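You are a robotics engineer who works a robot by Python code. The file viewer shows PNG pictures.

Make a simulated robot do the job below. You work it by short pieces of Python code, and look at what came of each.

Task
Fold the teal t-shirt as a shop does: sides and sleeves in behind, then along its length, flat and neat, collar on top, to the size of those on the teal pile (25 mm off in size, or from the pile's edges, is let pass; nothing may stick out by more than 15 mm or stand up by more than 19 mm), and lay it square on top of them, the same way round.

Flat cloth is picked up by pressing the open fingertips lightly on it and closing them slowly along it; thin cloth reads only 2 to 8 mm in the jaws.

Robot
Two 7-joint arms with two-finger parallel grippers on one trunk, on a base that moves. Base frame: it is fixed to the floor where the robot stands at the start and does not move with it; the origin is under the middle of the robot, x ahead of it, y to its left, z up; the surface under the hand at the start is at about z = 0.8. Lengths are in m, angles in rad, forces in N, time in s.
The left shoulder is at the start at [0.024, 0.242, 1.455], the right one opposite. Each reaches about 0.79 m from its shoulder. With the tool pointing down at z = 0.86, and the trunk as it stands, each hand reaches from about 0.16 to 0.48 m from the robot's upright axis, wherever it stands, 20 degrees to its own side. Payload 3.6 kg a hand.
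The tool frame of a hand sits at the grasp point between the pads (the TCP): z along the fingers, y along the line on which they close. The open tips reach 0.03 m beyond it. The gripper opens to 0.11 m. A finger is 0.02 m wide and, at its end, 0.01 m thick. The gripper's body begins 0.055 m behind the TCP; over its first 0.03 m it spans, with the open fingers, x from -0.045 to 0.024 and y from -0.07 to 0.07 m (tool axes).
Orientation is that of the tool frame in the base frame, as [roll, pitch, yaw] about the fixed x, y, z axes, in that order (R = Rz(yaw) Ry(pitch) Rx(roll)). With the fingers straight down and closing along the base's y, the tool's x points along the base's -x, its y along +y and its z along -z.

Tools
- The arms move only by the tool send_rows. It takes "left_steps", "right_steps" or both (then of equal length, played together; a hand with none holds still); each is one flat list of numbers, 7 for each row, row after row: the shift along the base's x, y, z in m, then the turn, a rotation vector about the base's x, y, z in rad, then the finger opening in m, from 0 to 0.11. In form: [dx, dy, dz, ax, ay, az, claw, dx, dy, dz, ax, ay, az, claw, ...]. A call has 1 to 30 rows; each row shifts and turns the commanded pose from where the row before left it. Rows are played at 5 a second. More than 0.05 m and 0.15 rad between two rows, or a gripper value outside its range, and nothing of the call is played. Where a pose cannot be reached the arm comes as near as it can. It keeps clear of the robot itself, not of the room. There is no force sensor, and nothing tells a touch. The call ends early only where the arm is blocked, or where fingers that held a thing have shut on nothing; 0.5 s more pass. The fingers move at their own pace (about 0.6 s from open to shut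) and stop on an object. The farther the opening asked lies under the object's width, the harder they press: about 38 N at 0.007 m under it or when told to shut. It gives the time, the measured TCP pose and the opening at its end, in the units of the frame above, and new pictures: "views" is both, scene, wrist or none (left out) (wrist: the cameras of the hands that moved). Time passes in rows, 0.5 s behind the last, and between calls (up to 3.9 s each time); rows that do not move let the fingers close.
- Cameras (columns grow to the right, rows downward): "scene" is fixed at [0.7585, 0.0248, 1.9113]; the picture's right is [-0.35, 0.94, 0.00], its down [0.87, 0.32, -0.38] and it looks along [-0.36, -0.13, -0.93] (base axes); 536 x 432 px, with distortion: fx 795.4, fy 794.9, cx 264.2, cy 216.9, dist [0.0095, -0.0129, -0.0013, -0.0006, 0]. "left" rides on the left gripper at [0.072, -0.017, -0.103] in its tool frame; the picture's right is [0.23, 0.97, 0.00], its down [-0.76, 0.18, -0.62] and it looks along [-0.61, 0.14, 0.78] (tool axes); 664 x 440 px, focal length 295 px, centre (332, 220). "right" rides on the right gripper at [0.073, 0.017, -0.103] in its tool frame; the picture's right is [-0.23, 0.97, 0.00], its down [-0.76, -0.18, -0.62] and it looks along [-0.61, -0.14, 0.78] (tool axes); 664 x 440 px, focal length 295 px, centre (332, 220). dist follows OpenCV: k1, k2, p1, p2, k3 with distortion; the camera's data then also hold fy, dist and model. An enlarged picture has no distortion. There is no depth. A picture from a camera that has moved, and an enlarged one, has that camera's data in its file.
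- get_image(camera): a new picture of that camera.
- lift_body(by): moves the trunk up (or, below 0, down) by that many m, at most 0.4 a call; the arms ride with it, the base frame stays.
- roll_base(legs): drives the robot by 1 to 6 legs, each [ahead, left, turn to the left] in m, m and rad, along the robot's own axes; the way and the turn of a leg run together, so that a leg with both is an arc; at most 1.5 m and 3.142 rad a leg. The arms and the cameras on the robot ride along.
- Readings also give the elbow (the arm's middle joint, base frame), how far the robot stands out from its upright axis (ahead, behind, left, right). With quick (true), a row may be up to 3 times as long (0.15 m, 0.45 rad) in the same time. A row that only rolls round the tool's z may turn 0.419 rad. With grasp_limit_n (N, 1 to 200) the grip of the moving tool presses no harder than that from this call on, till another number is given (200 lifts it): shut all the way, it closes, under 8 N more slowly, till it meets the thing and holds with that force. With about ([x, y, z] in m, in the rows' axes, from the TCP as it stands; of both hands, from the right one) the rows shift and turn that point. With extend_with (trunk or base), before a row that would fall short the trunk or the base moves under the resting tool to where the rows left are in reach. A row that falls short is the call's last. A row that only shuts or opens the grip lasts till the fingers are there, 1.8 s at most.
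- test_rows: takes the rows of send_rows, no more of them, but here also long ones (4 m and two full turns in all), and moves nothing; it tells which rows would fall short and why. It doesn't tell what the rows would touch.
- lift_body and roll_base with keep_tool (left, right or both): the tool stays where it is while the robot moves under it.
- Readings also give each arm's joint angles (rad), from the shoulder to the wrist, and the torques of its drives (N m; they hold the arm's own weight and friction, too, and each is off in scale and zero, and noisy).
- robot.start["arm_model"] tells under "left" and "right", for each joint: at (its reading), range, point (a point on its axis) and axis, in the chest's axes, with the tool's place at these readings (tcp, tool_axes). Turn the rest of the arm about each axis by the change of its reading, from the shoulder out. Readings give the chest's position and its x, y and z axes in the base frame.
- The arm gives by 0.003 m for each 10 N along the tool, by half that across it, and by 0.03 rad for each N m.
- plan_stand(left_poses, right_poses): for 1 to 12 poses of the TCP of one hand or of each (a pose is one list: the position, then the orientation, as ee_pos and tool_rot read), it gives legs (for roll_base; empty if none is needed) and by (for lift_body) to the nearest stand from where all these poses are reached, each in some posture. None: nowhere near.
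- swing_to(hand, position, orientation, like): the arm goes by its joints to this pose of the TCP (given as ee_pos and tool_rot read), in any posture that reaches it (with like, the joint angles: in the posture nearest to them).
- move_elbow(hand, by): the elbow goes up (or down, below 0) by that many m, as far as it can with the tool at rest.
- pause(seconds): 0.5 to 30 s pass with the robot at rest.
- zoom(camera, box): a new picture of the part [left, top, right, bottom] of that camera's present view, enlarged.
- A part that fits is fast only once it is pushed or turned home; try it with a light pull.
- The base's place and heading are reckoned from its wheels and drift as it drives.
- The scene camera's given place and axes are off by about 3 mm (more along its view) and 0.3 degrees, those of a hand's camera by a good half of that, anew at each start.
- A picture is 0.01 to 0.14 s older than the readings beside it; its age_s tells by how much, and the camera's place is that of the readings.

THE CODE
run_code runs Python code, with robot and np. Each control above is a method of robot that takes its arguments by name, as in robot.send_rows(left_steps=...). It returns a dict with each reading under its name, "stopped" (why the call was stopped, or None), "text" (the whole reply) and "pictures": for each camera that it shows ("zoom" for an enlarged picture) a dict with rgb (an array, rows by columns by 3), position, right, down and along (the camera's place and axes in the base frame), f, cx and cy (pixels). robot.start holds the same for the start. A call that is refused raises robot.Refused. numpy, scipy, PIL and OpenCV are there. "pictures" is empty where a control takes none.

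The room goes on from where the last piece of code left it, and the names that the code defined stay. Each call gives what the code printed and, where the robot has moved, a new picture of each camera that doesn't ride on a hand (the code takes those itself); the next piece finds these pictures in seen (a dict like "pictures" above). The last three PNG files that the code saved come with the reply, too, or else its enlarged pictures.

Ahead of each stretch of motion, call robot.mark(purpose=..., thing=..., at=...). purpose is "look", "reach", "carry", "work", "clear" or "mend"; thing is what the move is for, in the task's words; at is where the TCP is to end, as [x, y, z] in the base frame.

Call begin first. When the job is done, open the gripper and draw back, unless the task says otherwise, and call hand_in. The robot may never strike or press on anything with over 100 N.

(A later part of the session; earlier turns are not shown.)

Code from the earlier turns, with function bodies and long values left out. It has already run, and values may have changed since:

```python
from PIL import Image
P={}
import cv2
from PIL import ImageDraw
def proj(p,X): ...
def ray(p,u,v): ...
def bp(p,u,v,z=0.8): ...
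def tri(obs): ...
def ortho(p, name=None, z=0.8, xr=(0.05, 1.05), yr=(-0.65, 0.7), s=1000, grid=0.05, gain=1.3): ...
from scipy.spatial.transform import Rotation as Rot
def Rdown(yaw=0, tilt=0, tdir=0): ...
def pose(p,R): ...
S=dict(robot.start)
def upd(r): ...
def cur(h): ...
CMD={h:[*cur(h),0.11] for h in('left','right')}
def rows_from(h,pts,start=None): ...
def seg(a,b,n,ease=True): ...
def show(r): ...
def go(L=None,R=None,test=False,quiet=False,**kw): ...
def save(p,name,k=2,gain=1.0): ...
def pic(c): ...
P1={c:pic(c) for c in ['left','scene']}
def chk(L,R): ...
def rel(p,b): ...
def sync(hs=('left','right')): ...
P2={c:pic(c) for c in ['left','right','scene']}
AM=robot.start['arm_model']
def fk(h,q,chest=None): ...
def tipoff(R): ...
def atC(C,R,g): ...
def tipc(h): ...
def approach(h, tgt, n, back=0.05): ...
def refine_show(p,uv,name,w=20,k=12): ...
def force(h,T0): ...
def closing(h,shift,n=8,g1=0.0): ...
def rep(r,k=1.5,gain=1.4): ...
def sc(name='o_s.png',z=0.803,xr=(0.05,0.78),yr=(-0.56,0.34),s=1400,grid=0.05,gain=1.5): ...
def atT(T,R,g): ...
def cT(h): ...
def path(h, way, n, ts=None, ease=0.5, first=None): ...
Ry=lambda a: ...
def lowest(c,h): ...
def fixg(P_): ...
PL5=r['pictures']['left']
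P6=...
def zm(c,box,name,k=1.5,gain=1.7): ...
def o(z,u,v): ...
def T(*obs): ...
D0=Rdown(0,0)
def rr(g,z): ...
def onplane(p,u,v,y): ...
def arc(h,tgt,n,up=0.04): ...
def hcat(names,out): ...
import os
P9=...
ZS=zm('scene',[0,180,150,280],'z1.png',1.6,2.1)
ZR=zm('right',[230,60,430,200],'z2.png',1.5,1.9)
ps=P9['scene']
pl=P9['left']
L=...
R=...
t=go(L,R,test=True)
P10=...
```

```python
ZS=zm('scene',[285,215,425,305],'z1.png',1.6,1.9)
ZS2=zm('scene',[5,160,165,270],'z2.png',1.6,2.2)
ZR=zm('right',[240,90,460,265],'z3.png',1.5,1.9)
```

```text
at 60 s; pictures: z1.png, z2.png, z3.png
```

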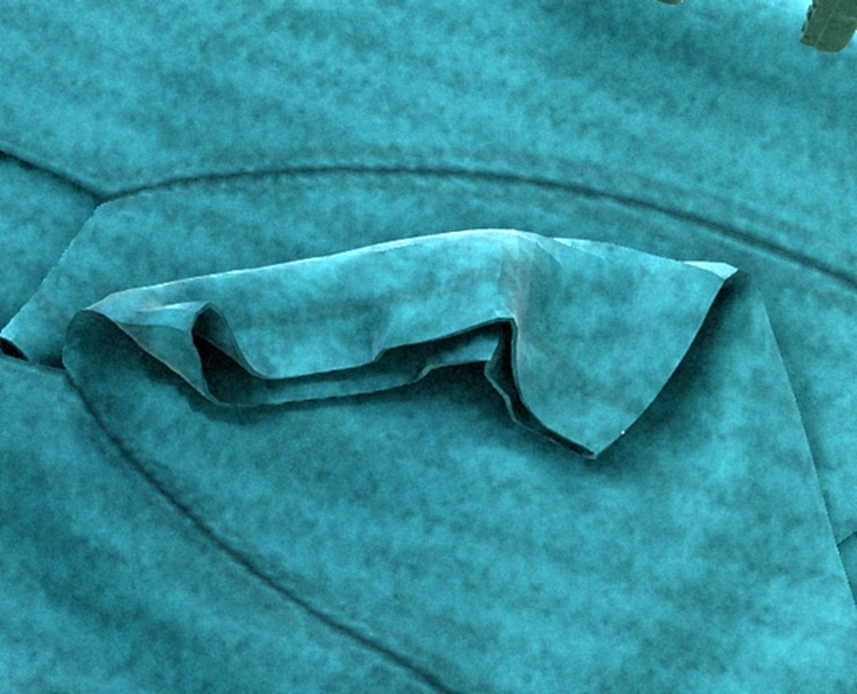

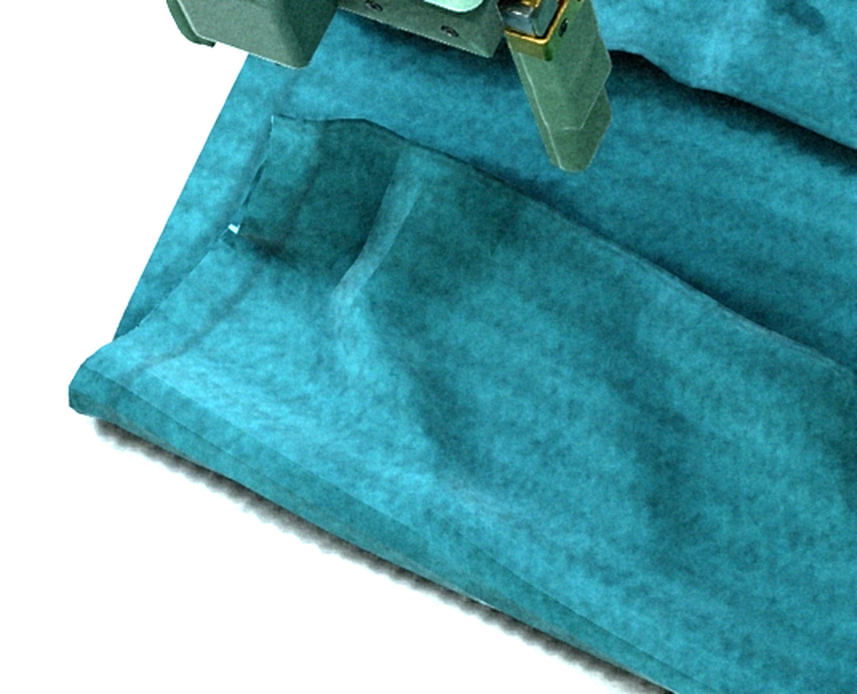

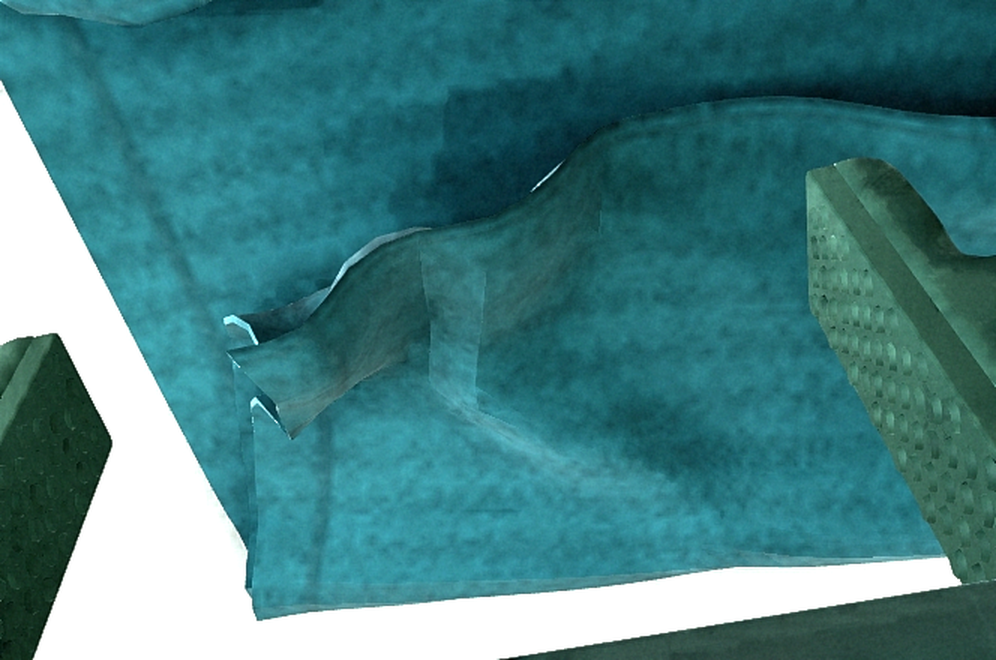

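```python
print('corner',T((ZS2,274,117),(ZR,229,352)))
print('kink',T((ZS2,233,229),(ZR,257,400)))
print('valley edge',T((ZS2,405,145),(ZR,425,245)))
print('fold corner',T((ZS2,70,402),(ZR,257,618)))
pl=P10['left']; pl['k']=1.5
print('sleeve bend top',T((ZS,505,231),(pl,478,325)))
print('sleeve top bend',T((ZS,738,270),(pl,580,347)))
def sweep(pa,pb,xr,yr,zs,s=1000,win=15,off=(0,0)):
    # plane sweep between two views; returns height map and score
    def prep(im):
        g=im.astype('f4').mean(2); g=cv2.GaussianBlur(g,(0,0),0.9); return g-cv2.GaussianBlur(g,(0,0),4)
    pb=dict(pb); pb['position']=pb['position']+np.array([off[0],off[1],0]); sc_=[]
    for z in zs:
        a=prep(ortho(pa,z=z,xr=xr,yr=yr,s=s)); b=prep(ortho(pb,z=z,xr=xr,yr=yr,s=s))
        f=lambda x: cv2.GaussianBlur(x,(0,0),win/2.5)
        sc_.append(f(a*b)/np.sqrt(f(a*a)*f(b*b)+1e-6))
    sc_=np.array(sc_); return np.array(zs)[sc_.argmax(0)],sc_.max(0)
zs=np.arange(0.798,0.85,0.001)
ZRw=robot.zoom(camera='right',box=[150,0,664,270])['pictures']['zoom']
ZSw=robot.zoom(camera='scene',box=[5,120,205,280])['pictures']['zoom']
best=[]
for dy in np.arange(-0.008,0.0081,0.001):
    H,C=sweep(ZSw,ZRw,(0.32,0.48),(-0.47,-0.27),zs,off=(0,dy)); best.append((C.mean(),dy))
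print(sorted(best)[-3:])
dy=max(best)[1]
H,C=sweep(ZSw,ZRw,(0.30,0.50),(-0.49,-0.25),zs,off=(0,dy))
import matplotlib; matplotlib.use('Agg'); import matplotlib.pyplot as plt
def hplot(H,C,xr,yr,name,th=0.45,vmin=None,vmax=None):
    plt.figure(figsize=(11,8)); plt.imshow(np.where(C>th,H,np.nan),extent=[yr[1],yr[0],xr[0],xr[1]],cmap='turbo',vmin=vmin,vmax=vmax); plt.colorbar(); plt.tight_layout(); plt.savefig(name,dpi=90); plt.close()
hplot(H,C,(0.30,0.50),(-0.49,-0.25),'h.png')
```

```text
corner ([0.3882, -0.4429, 0.843], [[-3.6, -1.6], [6.0, -3.1]])
kink ([0.415, -0.4496, 0.8184], [[-4.4, -1.9], [6.3, -3.3]])
valley edge ([0.381, -0.4085, 0.8348], [[-3.9, -0.8], [5.9, -4.1]])
fold corner ([0.4768, -0.4704, 0.8162], [[-5.7, -3.0], [7.0, -3.4]])
sleeve bend top ([0.3211, 0.0302, 0.8162], [[13.1, 2.5], [-6.8, -0.8]])
sleeve top bend ([0.3156, 0.0823, 0.8277], [[7.0, -0.5], [-3.7, -0.1]])
[(np.float32(0.534289), np.float64(0.002999999999999999)), (np.float32(0.53541046), np.float64(0.005000000000000001)), (np.float32(0.5418669), np.float64(0.004))]
Traceback (most recent call last):
  File "code41", line 28, in <module>
    import matplotlib; matplotlib.use('Agg'); import matplotlib.pyplot as plt
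    ^^^^^^^^^^^^^^^^^
ModuleNotFoundError: No module named 'matplotlib'
at 60 s; pictures: 157_zoom.png, 158_zoom.png
```

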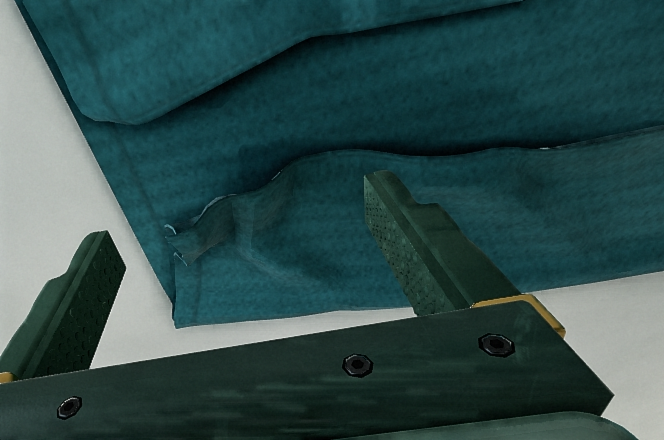

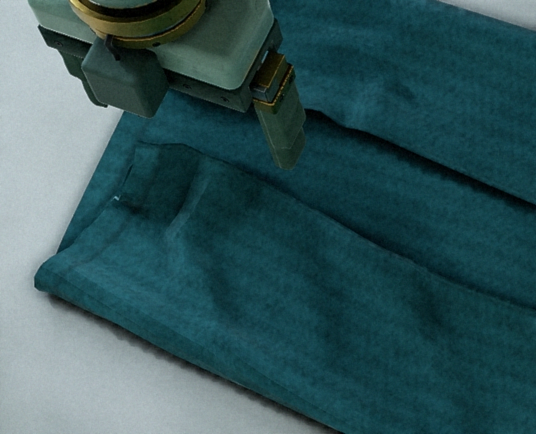

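```python
def hplot(H,C,xr,yr,name,th=0.45,vmin=0.80,vmax=0.845,k=4,grid=0.02):
    v=np.clip((H-vmin)/(vmax-vmin),0,1); im=cv2.applyColorMap((v*255).astype('u1'),cv2.COLORMAP_TURBO)[...,::-1].copy(); im[C<th]=0
    im=Image.fromarray(im).resize((im.shape[1]*k,im.shape[0]*k),Image.NEAREST); d=ImageDraw.Draw(im); s=im.width/(yr[1]-yr[0])
    for x in np.arange(np.ceil(xr[0]/grid)*grid,xr[1],grid):
        d.text((2,(xr[1]-x)*s-5),f'{x:.2f}',fill='white')
        for y in np.arange(np.ceil(yr[0]/grid)*grid,yr[1],grid):
            i=int((xr[1]-x)*s/k); j=int((yr[1]-y)*s/k)
            if 0<=i<H.shape[0] and 0<j<H.shape[1] and C[i,j]>th: d.text((j*k-6,i*k-5),f'{(H[i,j]-0.8)*1000:.0f}',fill='black')
    for y in np.arange(np.ceil(yr[0]/grid)*grid,yr[1],grid): d.text(((yr[1]-y)*s-12,2),f'{y:.2f}',fill='white')
    im.save(name)
hplot(H,C,(0.30,0.50),(-0.49,-0.25),'h.png')
```

```text
at 60 s; pictures: h.png
```

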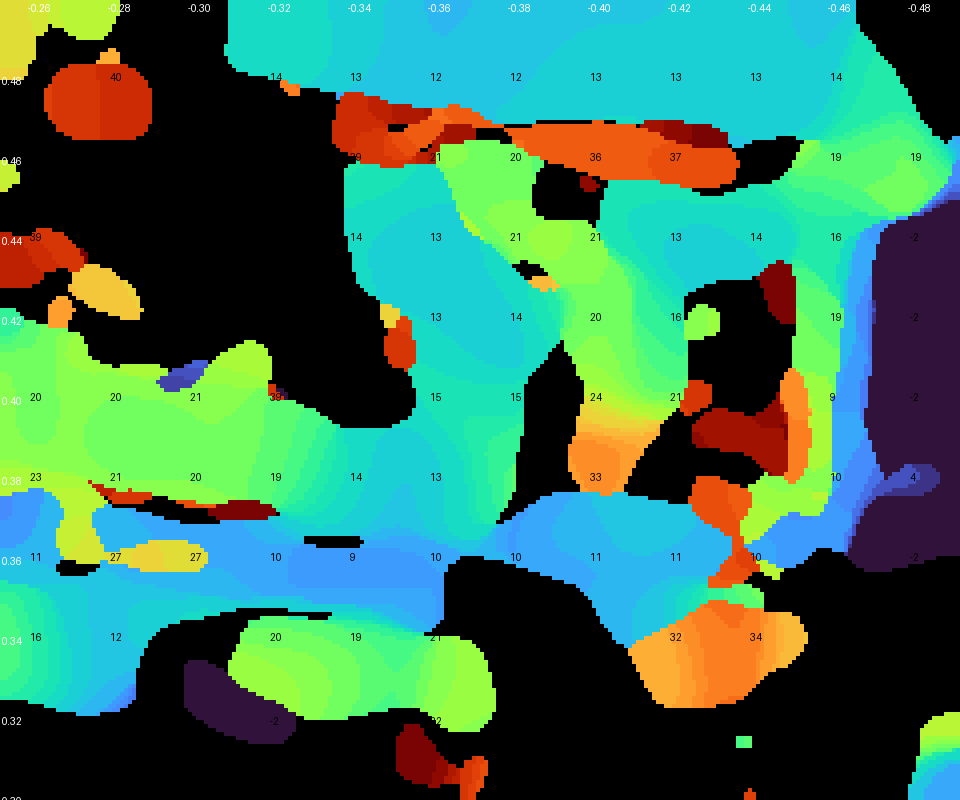

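```python
RRm=Rdown(-0.08,0); ey=RRm.as_matrix()[:,1]; inner=np.array([0.397,-0.372,0])
def rr(g,z):
    c=inner-0.5*g*ey; return ([c[0],c[1],z],RRm,g)
R=path('right',[rr(0.035,0.845),rr(0.03,0.8095),rr(0.036,0.8075),rr(0.098,0.8075),rr(0.098,0.86)],18,[0,0.22,0.42,0.5,0.84,1],ease=0.1)
L=path('left',[([0.33,0.03,0.885],Rdown(0,0),0.07),([0.385,0.025,0.87],Rdown(0,-0.1),0.05)],8); L+= [L[-1]]*10
t=go(L,R,test=True)
if 'every row' in t['text']:
    robot.mark(purpose='mend',thing='teal t-shirt, far hem corner and sleeve end',at=[float(x) for x in R[-1][0]])
    r=go(L,R,views='wrist'); rep(r,gain=1.7); P11=r['pictures']; P11['scene']=sc(xr=(0.15,0.65),s=1500)
```

```text
every row is in reach
stopped: None
  clock 63.7
  left_ee_pos [0.3883, 0.0256, 0.8999]
  left_tool_rot [-3.14, -0.099, -3.139]
  left_grip_width 0.0506
  left_joint angles [0.761, 0.86, -1.025, 2.035, 1.785, -2.077, 1.705]
  left_elbow [0.2289, 0.254, 1.0871]
  right_ee_pos [0.3928, -0.4213, 0.8891]
  right_tool_rot [3.142, 0.0, 3.063]
  right_grip_width 0.0979
  right_joint angles [0.789, 0.843, -1.124, 2.07, 1.611, -1.958, 1.808]
  right_elbow [0.237, -0.6661, 1.0857]
  chest position [0.0612, -0.2089, 1.2543]
  robot x, y, heading [0.0276, -0.2089, 0.006]
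left pos [0.3883, 0.0256, 0.8999] err [0.0003 0.0006 0.    ] grip 0.0506
right pos [0.3928, -0.4213, 0.8891] err [-0.0003 -0.0005 -0.0009] grip 0.0979
at 64 s; pictures: scene, left.png, right.png, o_s.png
```

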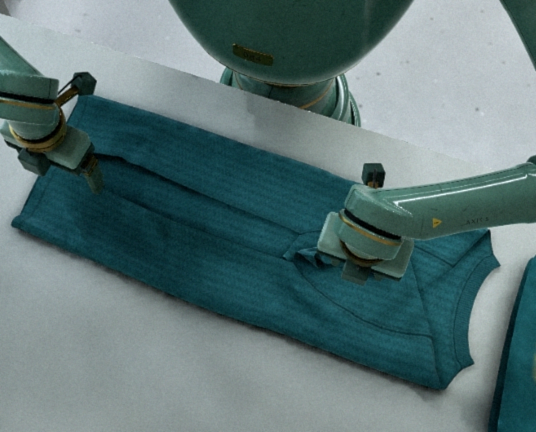

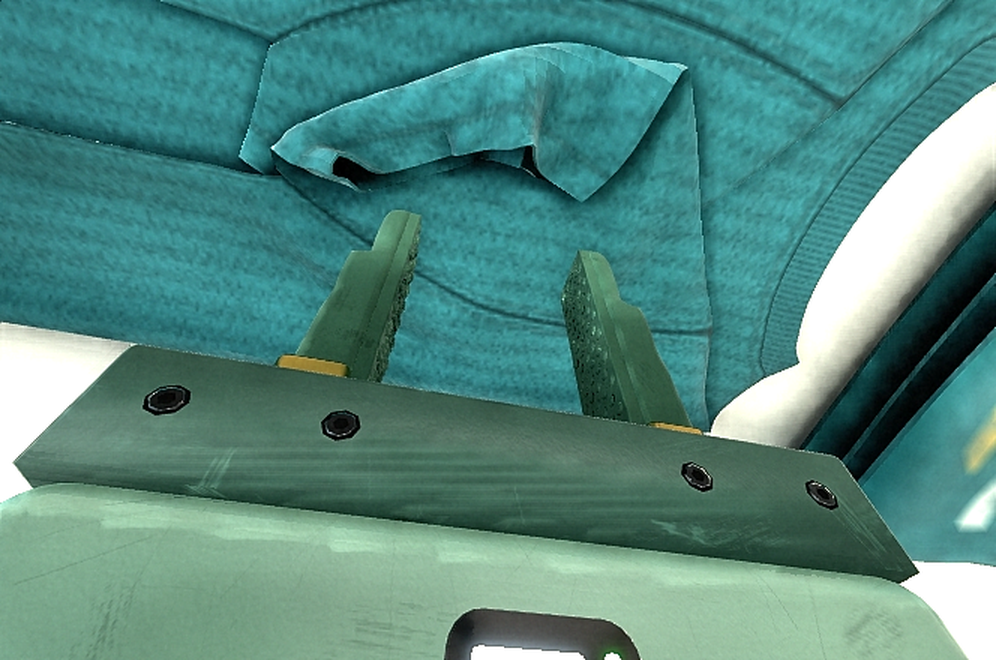

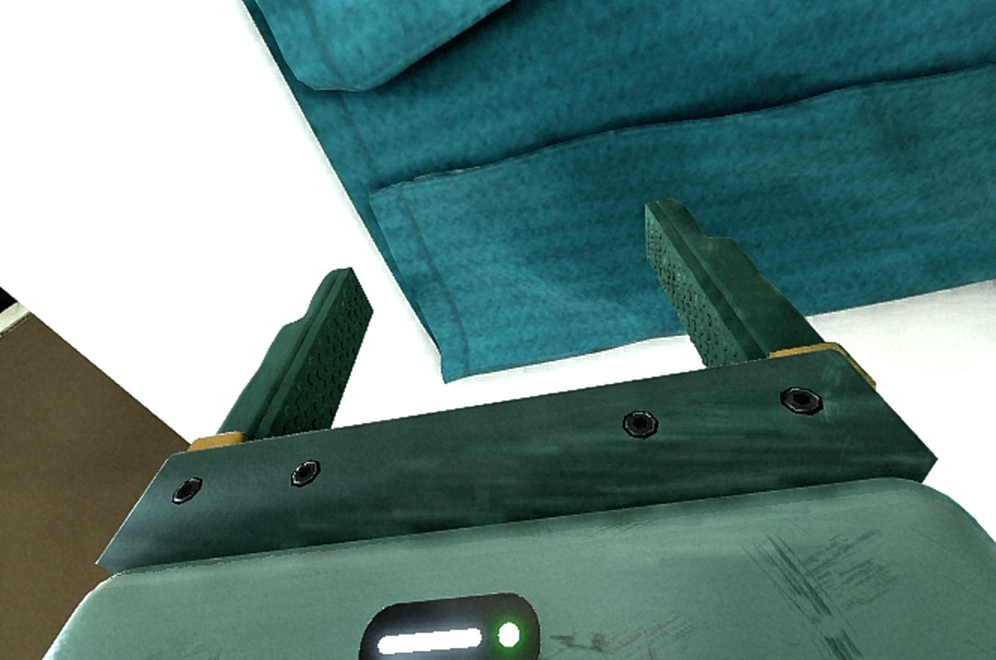

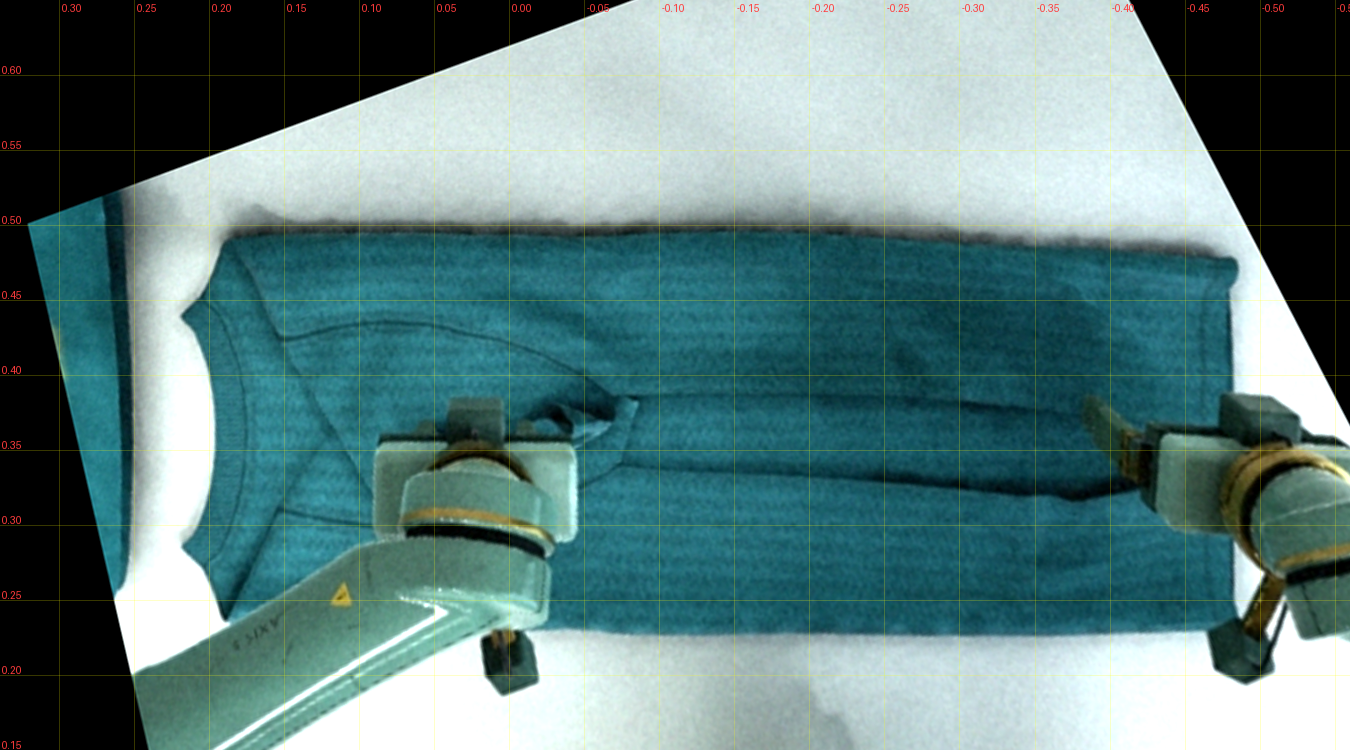

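```python
pl=P11['left']; pl['k']=1.5
for n,a,b in [('tip',(595,457),(583,200)),('pleat',(510,318),(533,145)),('corner top',(205,304),(337,153)),('corner low',(225,405),(362,191)),('kink',(382,350),(452,154)),('lower ply kink',(425,368),(480,153)),('top bend',(738,270),(687,67)),('near armpit',(103,200),(270,45)),('near sleeve corner',(2,338),(241,160)),('far armpit',(65,368),(282,177))]:
    print(n,T((ZS,*a),(pl,*b)))
ZSn=robot.zoom(camera='scene',box=[280,230,480,400])['pictures']['zoom']
ZLn=robot.zoom(camera='left',box=[100,0,560,290])['pictures']['zoom']
best=[(sweep(ZSn,ZLn,(0.39,0.47),(-0.06,0.15),zs,off=(0,dy))[1].mean(),dy) for dy in np.arange(-0.005,0.0051,0.001)]; print(max(best))
H,C=sweep(ZSn,ZLn,(0.34,0.50),(-0.12,0.2),zs,off=(0,max(best)[1])); hplot(H,C,(0.34,0.50),(-0.12,0.2),'h.png')
```

```text
tip ([0.3714, 0.0613, 0.8234], [[-1.5, -0.1], [0.9, -0.1]])
pleat ([0.3522, 0.0322, 0.8417], [[-1.5, -0.4], [1.1, 0.0]])
corner top ([0.3719, -0.0362, 0.8385], [[-2.3, -2.2], [2.0, 1.0]])
corner low ([0.3886, -0.0268, 0.8251], [[-7.8, -5.7], [5.7, 2.4]])
kink ([0.3648, 0.0052, 0.8278], [[-4.5, -2.0], [3.0, 0.8]])
lower ply kink ([0.3632, 0.016, 0.8209], [[-4.6, -1.5], [2.9, 0.5]])
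top bend ([0.317, 0.0799, 0.8289], [[0.3, -0.4], [-0.2, 0.1]])
near armpit ([0.3456, -0.0691, 0.8124], [[-1.4, -2.2], [1.6, 1.4]])
near sleeve corner ([0.389, -0.0798, 0.8179], [[-2.0, -2.7], [2.0, 1.2]])
far armpit ([0.3917, -0.0631, 0.8196], [[-2.1, -2.4], [1.8, 1.0]])
(np.float32(0.5320012), np.float64(-0.001))
at 64 s; pictures: h.png
```

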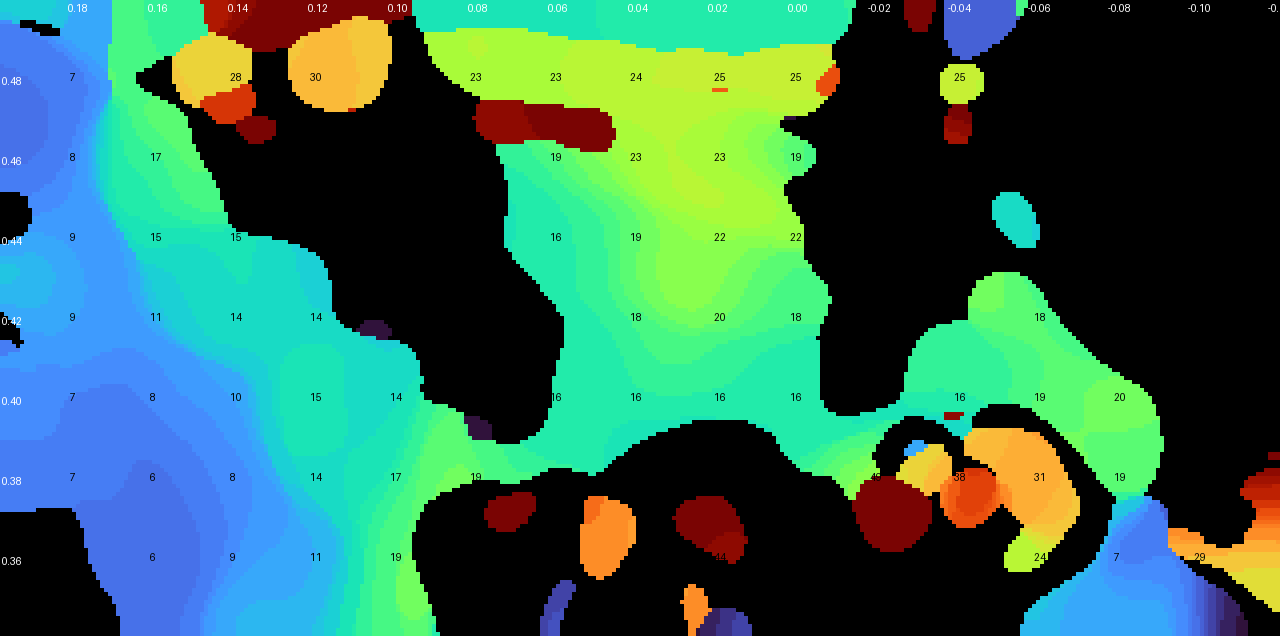

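```python
L=path('left',[([0.404,0.016,0.84],D0,0.05),([0.401,0.016,0.8155],D0,0.05),([0.33,0.014,0.815],D0,0.053),([0.252,0.012,0.8145],D0,0.065),([0.258,0.03,0.86],Rdown(0,-0.1),0.065)],20,[0,0.13,0.27,0.56,0.87,1],ease=0.1)
t=go(L,None,test=True)
if 'every row' in t['text']:
    robot.mark(purpose='mend',thing='teal t-shirt, far sleeve end',at=[float(x) for x in L[-1][0]])
    r=go(L,None,views='wrist',quiet=True); rep(r,gain=1.7); P12=r['pictures']; P12['scene']=sc(xr=(0.15,0.65),s=1500)
    ZS=zm('scene',[285,195,425,305],'z1.png',1.6,1.9)
```

```text
every row is in reach
left pos [0.2609, 0.0309, 0.89] err [-0.0001  0.0009  0.0001] grip 0.065
right pos [0.393, -0.4211, 0.8888] err [-0.0001 -0.0003 -0.0012] grip 0.0979
at 68 s; pictures: scene, left.png, o_s.png, z1.png
```

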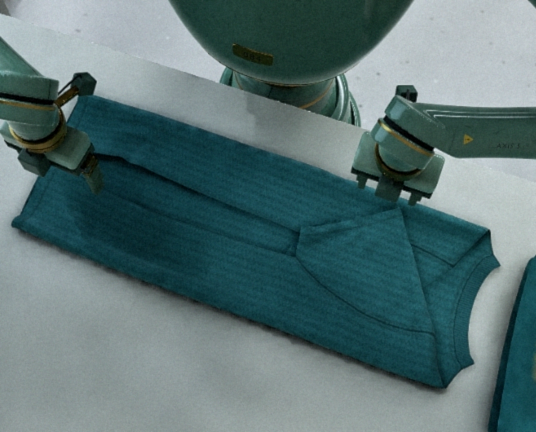

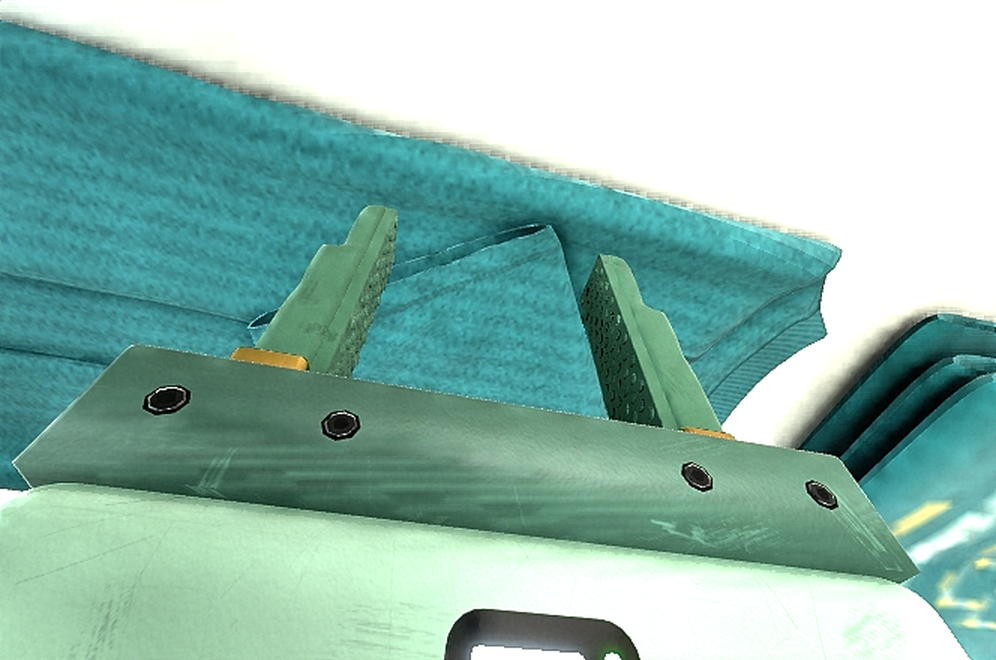

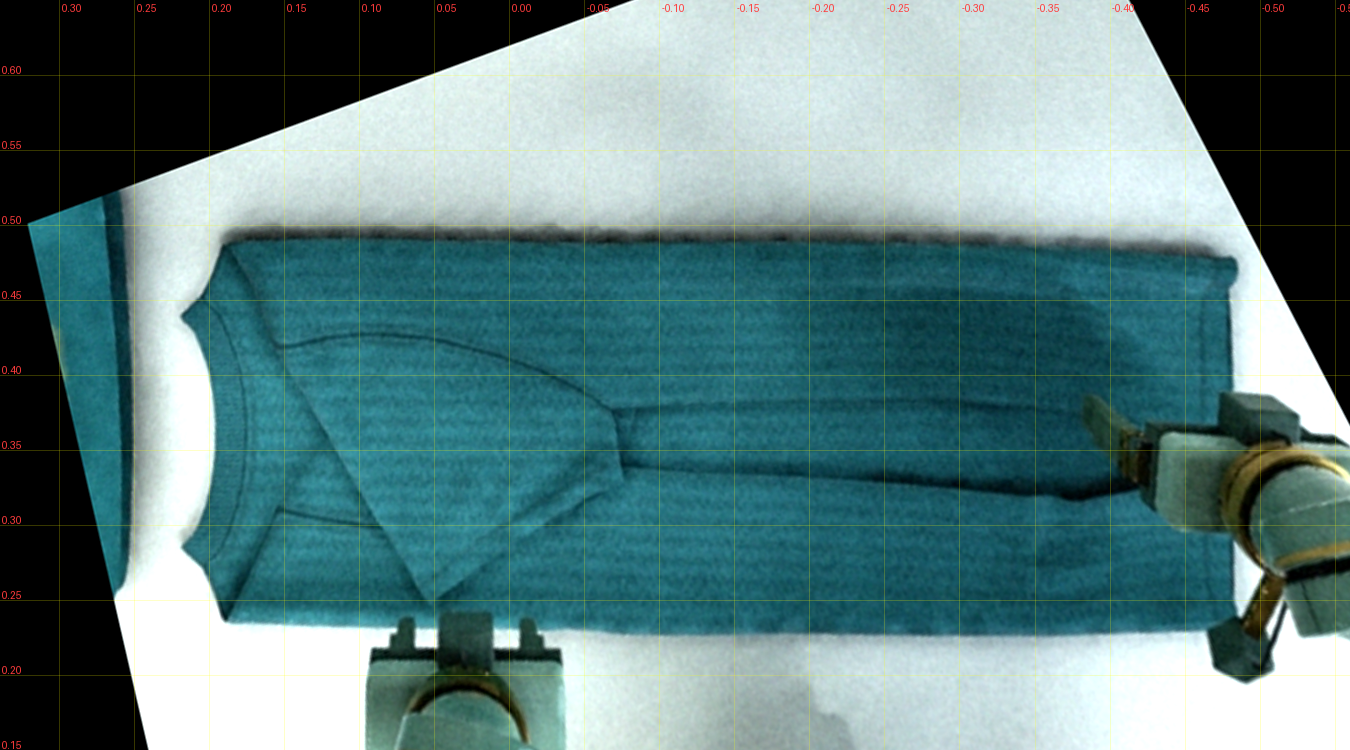

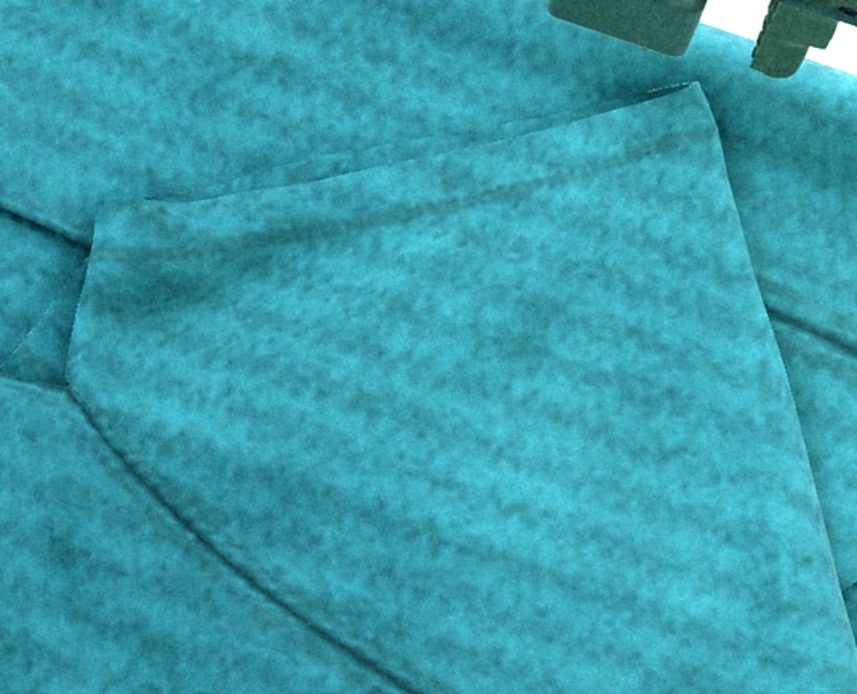

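```python
ims=[('PL5',PL5),('P6',P6['left']),('P9',P9['left']),('P11',P11['left']),('P12',P12['left']),('P2',P2['left']),('P0',P['left'])]
for n,p in ims: print(n,p['position'].round(3))
out=[]
for n,p in [('PL5',PL5),('P11',P11['left']),('P12',P12['left']),('P0',P['left'])]:
    ortho(p,f't_{n}.png',z=0.852,xr=(0.22,0.6),yr=(0.2,0.68),s=1300,grid=0.02,gain=1.5)
a=[Image.open(f't_{n}.png') for n in('PL5','P11','P12','P0')]
c=Image.new('RGB',(a[0].width*2,a[0].height*2))
for i,im in enumerate(a): c.paste(im,((i%2)*im.width,(i//2)*im.height))
for n in('PL5','P11','P12','P0'): os.remove(f't_{n}.png')
c.save('pile.png')
print('far fold corner',tri([(P1['left'],546/2,358/2),(P9['left'],832/1.5,450/1.5)]))
z=zm('left',[520,170,664,380],'z1.png',1.6,1.7)
```

```text
PL5 [ 0.467 -0.053  1.042]
P6 [0.296 0.003 1.02 ]
P9 [0.334 0.    1.011]
P11 [0.326 0.009 1.011]
P12 [0.198 0.014 1.001]
P2 [0.107 0.106 1.104]
P0 [0.338 0.013 1.114]
far fold corner (array([0.53982529, 0.2714545 , 0.8525163 ]), [array([ 0.5, -1. ]), array([-1.1,  1.7])])
at 68 s; pictures: pile.png, z1.png
```

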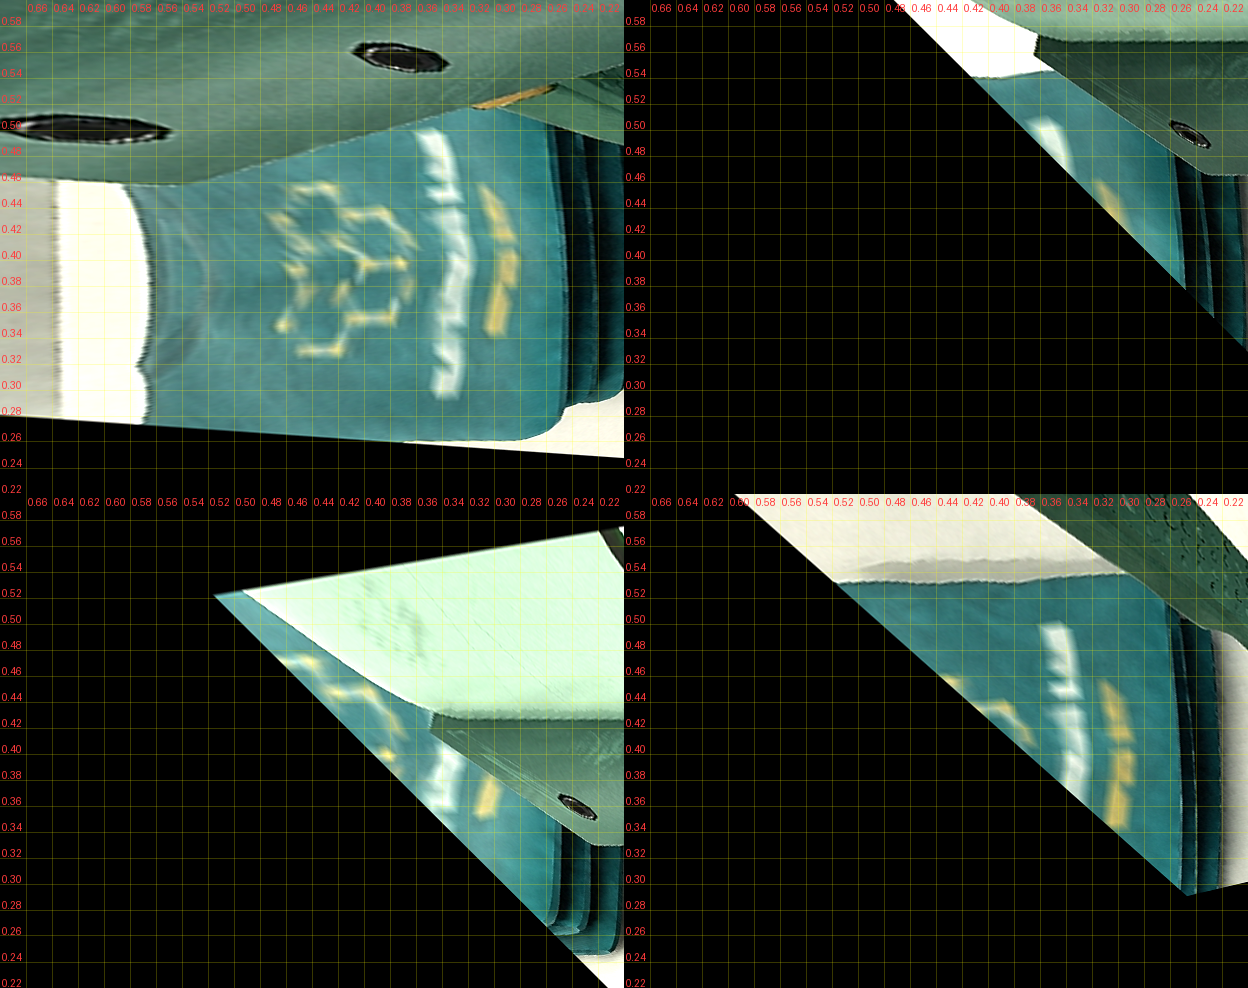

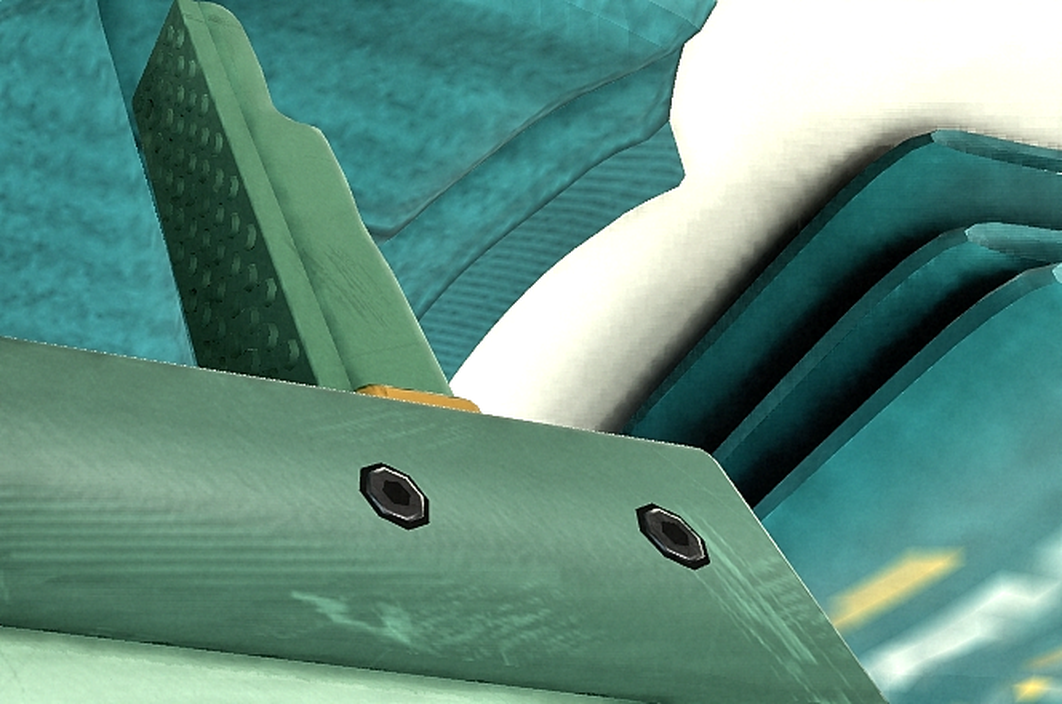

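```python
from scipy.optimize import least_squares
def chest_at(bx,by,h,z=1.2545,pitch=0.0947,fw=0.035):
    Rz=Rot.from_euler('z',h); return (np.array([bx,by,0])+Rz.apply([fw,0,z]),(Rz*Rot.from_euler('y',pitch)).as_matrix())
def ik(h,p,R,chest,q0):
    rg=np.array(AM[h]['range']); M=R.as_matrix(); q0=np.clip(q0,rg[:,0]+1e-3,rg[:,1]-1e-3)
    def f(q):
        t,Rq,_,_=fk(h,q,chest); return np.r_[(t-p)*10,Rot.from_matrix(Rq@M.T).as_rotvec()*2,(q-q0)*0.02]
    s=least_squares(f,q0,bounds=(rg[:,0],rg[:,1]),max_nfev=40); return s.x,np.linalg.norm(s.fun[:3])/10+np.linalg.norm(s.fun[3:6])/20
def wd(h,Tp,R,chest):
    w=np.asarray(Tp)-0.22*R.as_matrix()[:,2]; sh=chest[0]+chest[1]@np.array([0.0195,0.242 if h=='left' else -0.242,0]); 
    return np.linalg.norm(w-sh), chest[1].T@(w-chest[0])
Rx=lambda a: Rot.from_euler('x',a)
def survey(b,items):
    ch=chest_at(*b)
    for n,h,Tp,R in items:
        d,w=wd(h,Tp,R,ch); q,e=ik(h,atT(Tp,R,0)[0],R,ch,np.array([0.8,0.8,-1.1,1.8,1.6,-1.9,1.5]))
        print(f'  {n:8s}{h:6s} d={d:.3f} wrist(chest)={w.round(2)} err={e:.4f} q={q.round(2)}')
N=Rdown(0,0.3)
for b in [(-0.03,0.10,-0.45),(-0.03,0.15,-0.6)]:
    print(b); survey(b,[('s1','left',[0.465,0.125,0.805],D0),('s1','right',[0.285,0.125,0.805],N),('s2','left',[0.465,-0.1,0.805],D0),('s2','right',[0.26,-0.1,0.805],N)])
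for b in [(-0.03,-0.22,-0.6),(-0.03,-0.27,-0.6)]:
    print(b); survey(b,[('s3','left',[0.465,-0.34,0.805],D0),('s3','right',[0.26,-0.34,0.805],N),('hem','left',[0.465,-0.46,0.805],D0),('hem','right',[0.255,-0.46,0.805],D0),('apex','left',[0.465,-0.14,1.1],Rx(-0.6)*D0),('apex','right',[0.255,-0.14,1.1],Rx(-0.6)*D0)])
print((Rx(-0.6)*D0).as_matrix()[:,2])
for b in [(-0.03,0.25,-0.6),(-0.03,0.32,-0.6),(-0.03,0.25,-0.3)]:
    print(b); survey(b,[('end','left',[0.465,0.16,0.83],Rx(-0.85)*D0),('end','right',[0.255,0.16,0.83],Rx(-0.85)*D0),('apex','left',[0.465,-0.14,1.1],Rx(-0.6)*D0),('apex','right',[0.255,-0.14,1.1],Rx(-0.6)*D0)])
```

```text
(-0.03, 0.1, -0.45)
  s1      left   d=0.443 wrist(chest)=[ 0.42  0.24 -0.19] err=0.0000 q=[ 0.77  0.73 -1.07  1.68  1.49 -1.79  1.83]
  s1      right  d=0.470 wrist(chest)=[ 0.2   0.13 -0.22] err=0.0000 q=[ 0.68 -0.18 -1.57  1.55  0.94 -1.94  1.81]
  s2      left   d=0.569 wrist(chest)=[ 0.52  0.04 -0.18] err=0.0001 q=[ 1.05  0.01 -1.17  0.87  1.4  -1.73  1.76]
  s2      right  d=0.370 wrist(chest)=[ 0.28 -0.08 -0.21] err=0.0000 q=[ 0.67  0.49 -1.34  2.01  0.98 -1.78  1.48]
(-0.03, 0.15, -0.6)
  s1      left   d=0.433 wrist(chest)=[ 0.41  0.26 -0.19] err=0.0000 q=[ 0.74  0.79 -1.05  1.73  1.49 -1.77  1.95]
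  s1      right  d=0.464 wrist(chest)=[ 0.21  0.12 -0.22] err=0.0000 q=[ 0.7  -0.14 -1.57  1.58  0.95 -1.88  1.64]
  s2      left   d=0.571 wrist(chest)=[ 0.53  0.07 -0.18] err=0.0001 q=[ 1.06  0.07 -1.15  0.85  1.41 -1.71  1.82]
  s2      right  d=0.396 wrist(chest)=[ 0.31 -0.08 -0.21] err=0.0000 q=[ 0.73  0.46 -1.32  1.9   1.04 -1.67  1.23]
(-0.03, -0.22, -0.6)
  s3      left   d=0.483 wrist(chest)=[ 0.46  0.18 -0.19] err=0.0000 q=[ 0.87  0.51 -1.1   1.48  1.48 -1.84  1.99]
  s3      right  d=0.411 wrist(chest)=[ 0.24  0.03 -0.22] err=0.0000 q=[ 0.7   0.15 -1.48  1.84  0.97 -1.87  1.55]
  hem     left   d=0.563 wrist(chest)=[ 0.53  0.08 -0.18] err=0.0001 q=[ 1.04  0.11 -1.14  0.92  1.41 -1.74  1.85]
  hem     right  d=0.440 wrist(chest)=[ 0.36 -0.04 -0.2 ] err=0.0000 q=[ 0.83  0.3  -1.31  1.7   1.44 -1.98  1.32]
  apex    left   d=0.317 wrist(chest)=[0.25 0.45 0.05] err=0.0001 q=[ 1.22  1.79 -1.08  2.23  2.33 -1.22  1.32]
  apex    right  d=0.576 wrist(chest)=[0.08 0.33 0.03] err=0.1406 q=[ 2.22 -0.4  -1.57  1.71  2.47 -1.73  1.97]
(-0.03, -0.27, -0.6)
  s3      left   d=0.455 wrist(chest)=[ 0.43  0.22 -0.19] err=0.0000 q=[ 0.8   0.66 -1.07  1.63  1.49 -1.81  1.98]
  s3      right  d=0.427 wrist(chest)=[ 0.21  0.07 -0.22] err=0.0000 q=[ 0.68  0.02 -1.54  1.76  0.96 -1.92  1.64]
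  hem     left   d=0.528 wrist(chest)=[ 0.5   0.12 -0.18] err=0.0000 q=[ 0.96  0.29 -1.12  1.2   1.45 -1.81  1.94]
  hem     right  d=0.442 wrist(chest)=[ 0.33  0.   -0.2 ] err=0.0000 q=[ 0.82  0.2  -1.37  1.69  1.42 -2.02  1.44]
  apex    left   d=0.326 wrist(chest)=[0.23 0.49 0.05] err=0.0001 q=[ 1.34  1.92 -1.23  2.19  2.45 -1.28  1.14]
  apex    right  d=0.615 wrist(chest)=[0.05 0.37 0.03] err=0.1783 q=[ 2.36 -0.4  -1.57  1.73  2.48 -1.5   1.86]
[ 0.         -0.56464247 -0.82533561]
(-0.03, 0.25, -0.6)
  end     left   d=0.429 wrist(chest)=[ 0.36  0.34 -0.25] err=0.0000 q=[ 0.22  0.81 -0.52  1.75  1.53 -0.85  1.04]
  end     right  d=0.559 wrist(chest)=[ 0.18  0.22 -0.26] err=0.0337 q=[ 0.86 -0.4  -1.86  1.22  1.81 -2.86  2.4 ]
  apex    left   d=0.537 wrist(chest)=[0.52 0.06 0.08] err=0.0000 q=[ 1.38  0.08 -0.92  1.14  1.58 -1.65  1.95]
  apex    right  d=0.379 wrist(chest)=[ 0.35 -0.06  0.06] err=0.0001 q=[ 1.92  0.42 -1.75  1.98  2.31 -2.42  1.82]
(-0.03, 0.32, -0.6)
  end     left   d=0.449 wrist(chest)=[ 0.4   0.28 -0.24] err=0.0000 q=[ 0.4   0.66 -0.66  1.65  1.39 -0.88  1.18]
  end     right  d=0.524 wrist(chest)=[ 0.22  0.17 -0.26] err=0.0001 q=[ 1.09 -0.4  -2.06  1.23  2.   -2.69  2.38]
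  apex    left   d=0.595 wrist(chest)=[0.56 0.   0.08] err=0.0002 q=[ 1.56 -0.21 -0.96  0.53  1.57 -1.44  1.63]
  apex    right  d=0.392 wrist(chest)=[ 0.39 -0.12  0.06] err=0.0001 q=[ 1.79  0.58 -1.63  1.92  2.2  -2.51  1.64]
(-0.03, 0.25, -0.3)
  end     left   d=0.484 wrist(chest)=[ 0.44  0.22 -0.24] err=0.0000 q=[ 0.56  0.46 -0.74  1.47  1.56 -1.09  0.96]
  end     right  d=0.523 wrist(chest)=[ 0.24  0.16 -0.26] err=0.0001 q=[ 1.18 -0.4  -2.13  1.24  2.26 -2.59  2.6 ]
  apex    left   d=0.608 wrist(chest)=[ 0.51 -0.11  0.08] err=0.0083 q=[ 1.7  -0.4  -1.51  0.44  2.16 -1.24  1.42]
  apex    right  d=0.306 wrist(chest)=[ 0.31 -0.17  0.06] err=0.0001 q=[ 2.05  0.8  -1.9   2.27  2.43 -2.45  2.04]
at 68 s; pictures: none, as the robot has not moved
```

```python
def base(): 
    x,y,_=S['robot x, y, heading']; ax=S['chest axes'][0]; return np.array([x,y,S['robot x, y, heading'][2]])
def leg_to(bx,by,h):
    b=base(); th=h-b[2]; d=Rot.from_euler('z',-b[2]).apply([bx-b[0],by-b[1],0])[:2]
    if abs(th)>1e-4:
        V=np.array([[np.sin(th)/th,-(1-np.cos(th))/th],[(1-np.cos(th))/th,np.sin(th)/th]]); d=np.linalg.solve(V,d)
    return [float(d[0]),float(d[1]),float(th)]
def pre(Tp,R,g,bt):
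    # the pose that rides to (Tp,R) when the base goes to bt
    b=base(); Q=Rot.from_euler('z',b[2]-bt[2]); return (Q.apply(np.array(Tp)-[bt[0],bt[1],0])+[b[0],b[1],0],Q*R,g)
bt=(-0.03,0.10,-0.45)
N=Rdown(0,0.3)
L=path('left',[pre([0.44,0.122,0.87],D0,0.045,bt)],10); R=path('right',[pre([0.285,0.122,0.87],N,0.045,bt)],10)
print(L[-1][0],R[-1][0],leg_to(*bt))
def gap(a,b):
    # rough least distance between two grippers (point clouds), m
    def cloud(c,sy):
        M=c[1].as_matrix(); P_=[[x,y,z,0.0] for x in(-0.045,-0.01,0.024) for y in np.linspace(-0.07,0.07,5) for z in(-0.055,-0.085)]+[[0.072,0.017*sy,-0.103,0.025],[0,0,-0.13,0.045],[0,0,-0.19,0.06],[0,0,0,0.015]]
        P_=np.array(P_); return c[0]+P_[:,:3]@M.T,P_[:,3]
    A,ra=cloud(a,-1);B,rb=cloud(b,1); return (np.linalg.norm(A[:,None]-B[None],axis=2)-ra[:,None]-rb[None]).min().round(3)
print([gap(a,b) for a,b in zip(L,R)], np.abs(np.array(rows_from('right',R)).reshape(-1,7)).max(0))
t=go(L,R,test=True)
```

```text
[0.439888   0.01782143 0.9       ] [ 0.292766   -0.05433849  0.89866009] [-0.12528297932820284, 0.2911528725461566, -0.456]
[np.float64(0.29), np.float64(0.257), np.float64(0.217), np.float64(0.169), np.float64(0.115), np.float64(0.071), np.float64(0.035), np.float64(0.029), np.float64(0.044), np.float64(0.052)] [0.01247342 0.04547187 0.00109165 0.00703589 0.036983   0.06595997
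 0.094608  ]
every row is in reach
at 68 s; pictures: scene
```

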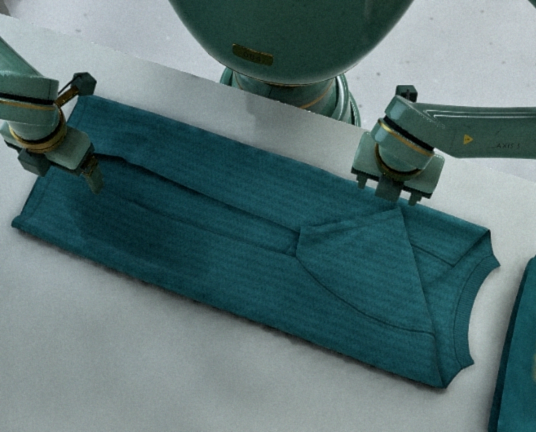

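```python
L=path('left',[pre([0.44,0.122,0.87],D0,0.045,bt)],7); L+=[L[-1]]*3
print([gap(a,b) for a,b in zip(L,R)])
robot.mark(purpose='mend',thing='teal t-shirt, ease the side folds out to the pile width',at=[0.44,0.122,0.90])
r=go(L,R,quiet=True)
if not r['stopped']:
    r=upd(robot.roll_base(legs=[leg_to(*bt)])); show(r); sync()
    P13={c:pic(c) for c in('left','right','scene')}
    ortho(P13['left'],'t1.png',z=0.812,xr=(0.2,0.56),yr=(-0.1,0.3),s=1600,grid=0.02,gain=1.6); ortho(P13['right'],'t2.png',z=0.812,xr=(0.2,0.56),yr=(-0.1,0.3),s=1600,grid=0.02,gain=1.6)
    hcat(['t1.png','t2.png'],'both.png'); os.remove('t1.png'); os.remove('t2.png')
    print(cT('left'),cT('right'))
```

```text
[np.float64(0.289), np.float64(0.256), np.float64(0.211), np.float64(0.16), np.float64(0.115), np.float64(0.072), np.float64(0.053), np.float64(0.054), np.float64(0.053), np.float64(0.052)]
stopped: None
  clock 73.8
  left_ee_pos [0.443, 0.1225, 0.8996]
  left_tool_rot [3.137, -0.001, 3.136]
  left_grip_width 0.044
  left_joint angles [0.785, 0.763, -0.979, 1.901, 1.677, -2.065, 2.07]
  left_elbow [0.3639, 0.3999, 1.078]
  right_ee_pos [0.2781, 0.1224, 0.8982]
  right_tool_rot [-3.142, 0.297, 3.133]
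  right_grip_width 0.045
  right_joint angles [0.833, -0.192, -1.56, 1.7, 1.22, -2.154, 2.025]
  right_elbow [0.1331, -0.1479, 1.0321]
  chest position [0.0022, 0.0878, 1.2552]
  robot x, y, heading [-0.0266, 0.1011, -0.456]
[0.44297077 0.12263794 0.86960033] [0.28687937 0.12233678 0.86951344]
at 74 s; pictures: scene, both.png
```

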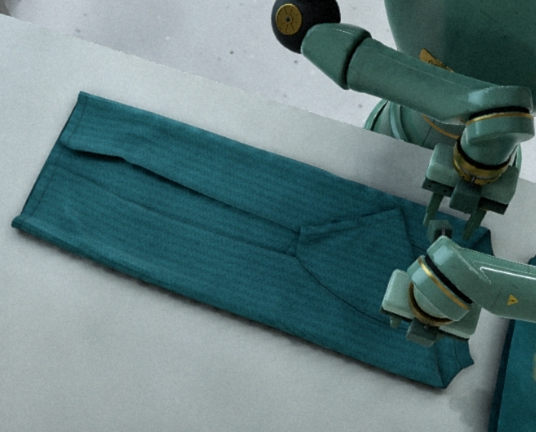

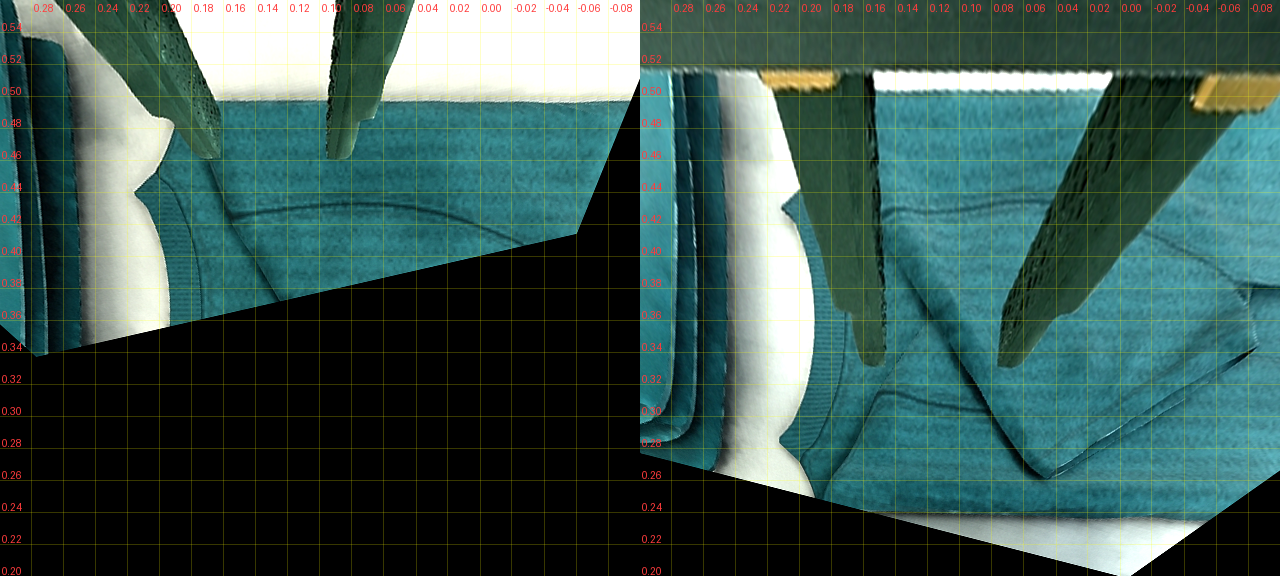

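```python
T0={h:np.array(S[h+'_joint torques']) for h in('left','right')}
L=seg(CMD['left'],atT([0.443,0.120,0.8045],D0,0.045),5); R=seg(CMD['right'],atC([0.285,0.122,0.8055],N,0.045),5)
r=go(L,R,quiet=True,views='wrist'); rep(r,gain=1.7)
for h in('left','right'): print(force(h,T0))
```

```text
left pos [0.4425, 0.1195, 0.8354] err [-0.0005 -0.0005  0.0009] grip 0.044
right pos [0.2861, 0.1219, 0.8381] err [ 0.0004 -0.0001  0.001 ] grip 0.045
[ 1.9 -1.2  0. ]
[ 1.4  0.9 -0.8]
at 75 s; pictures: scene, left.png, right.png
```

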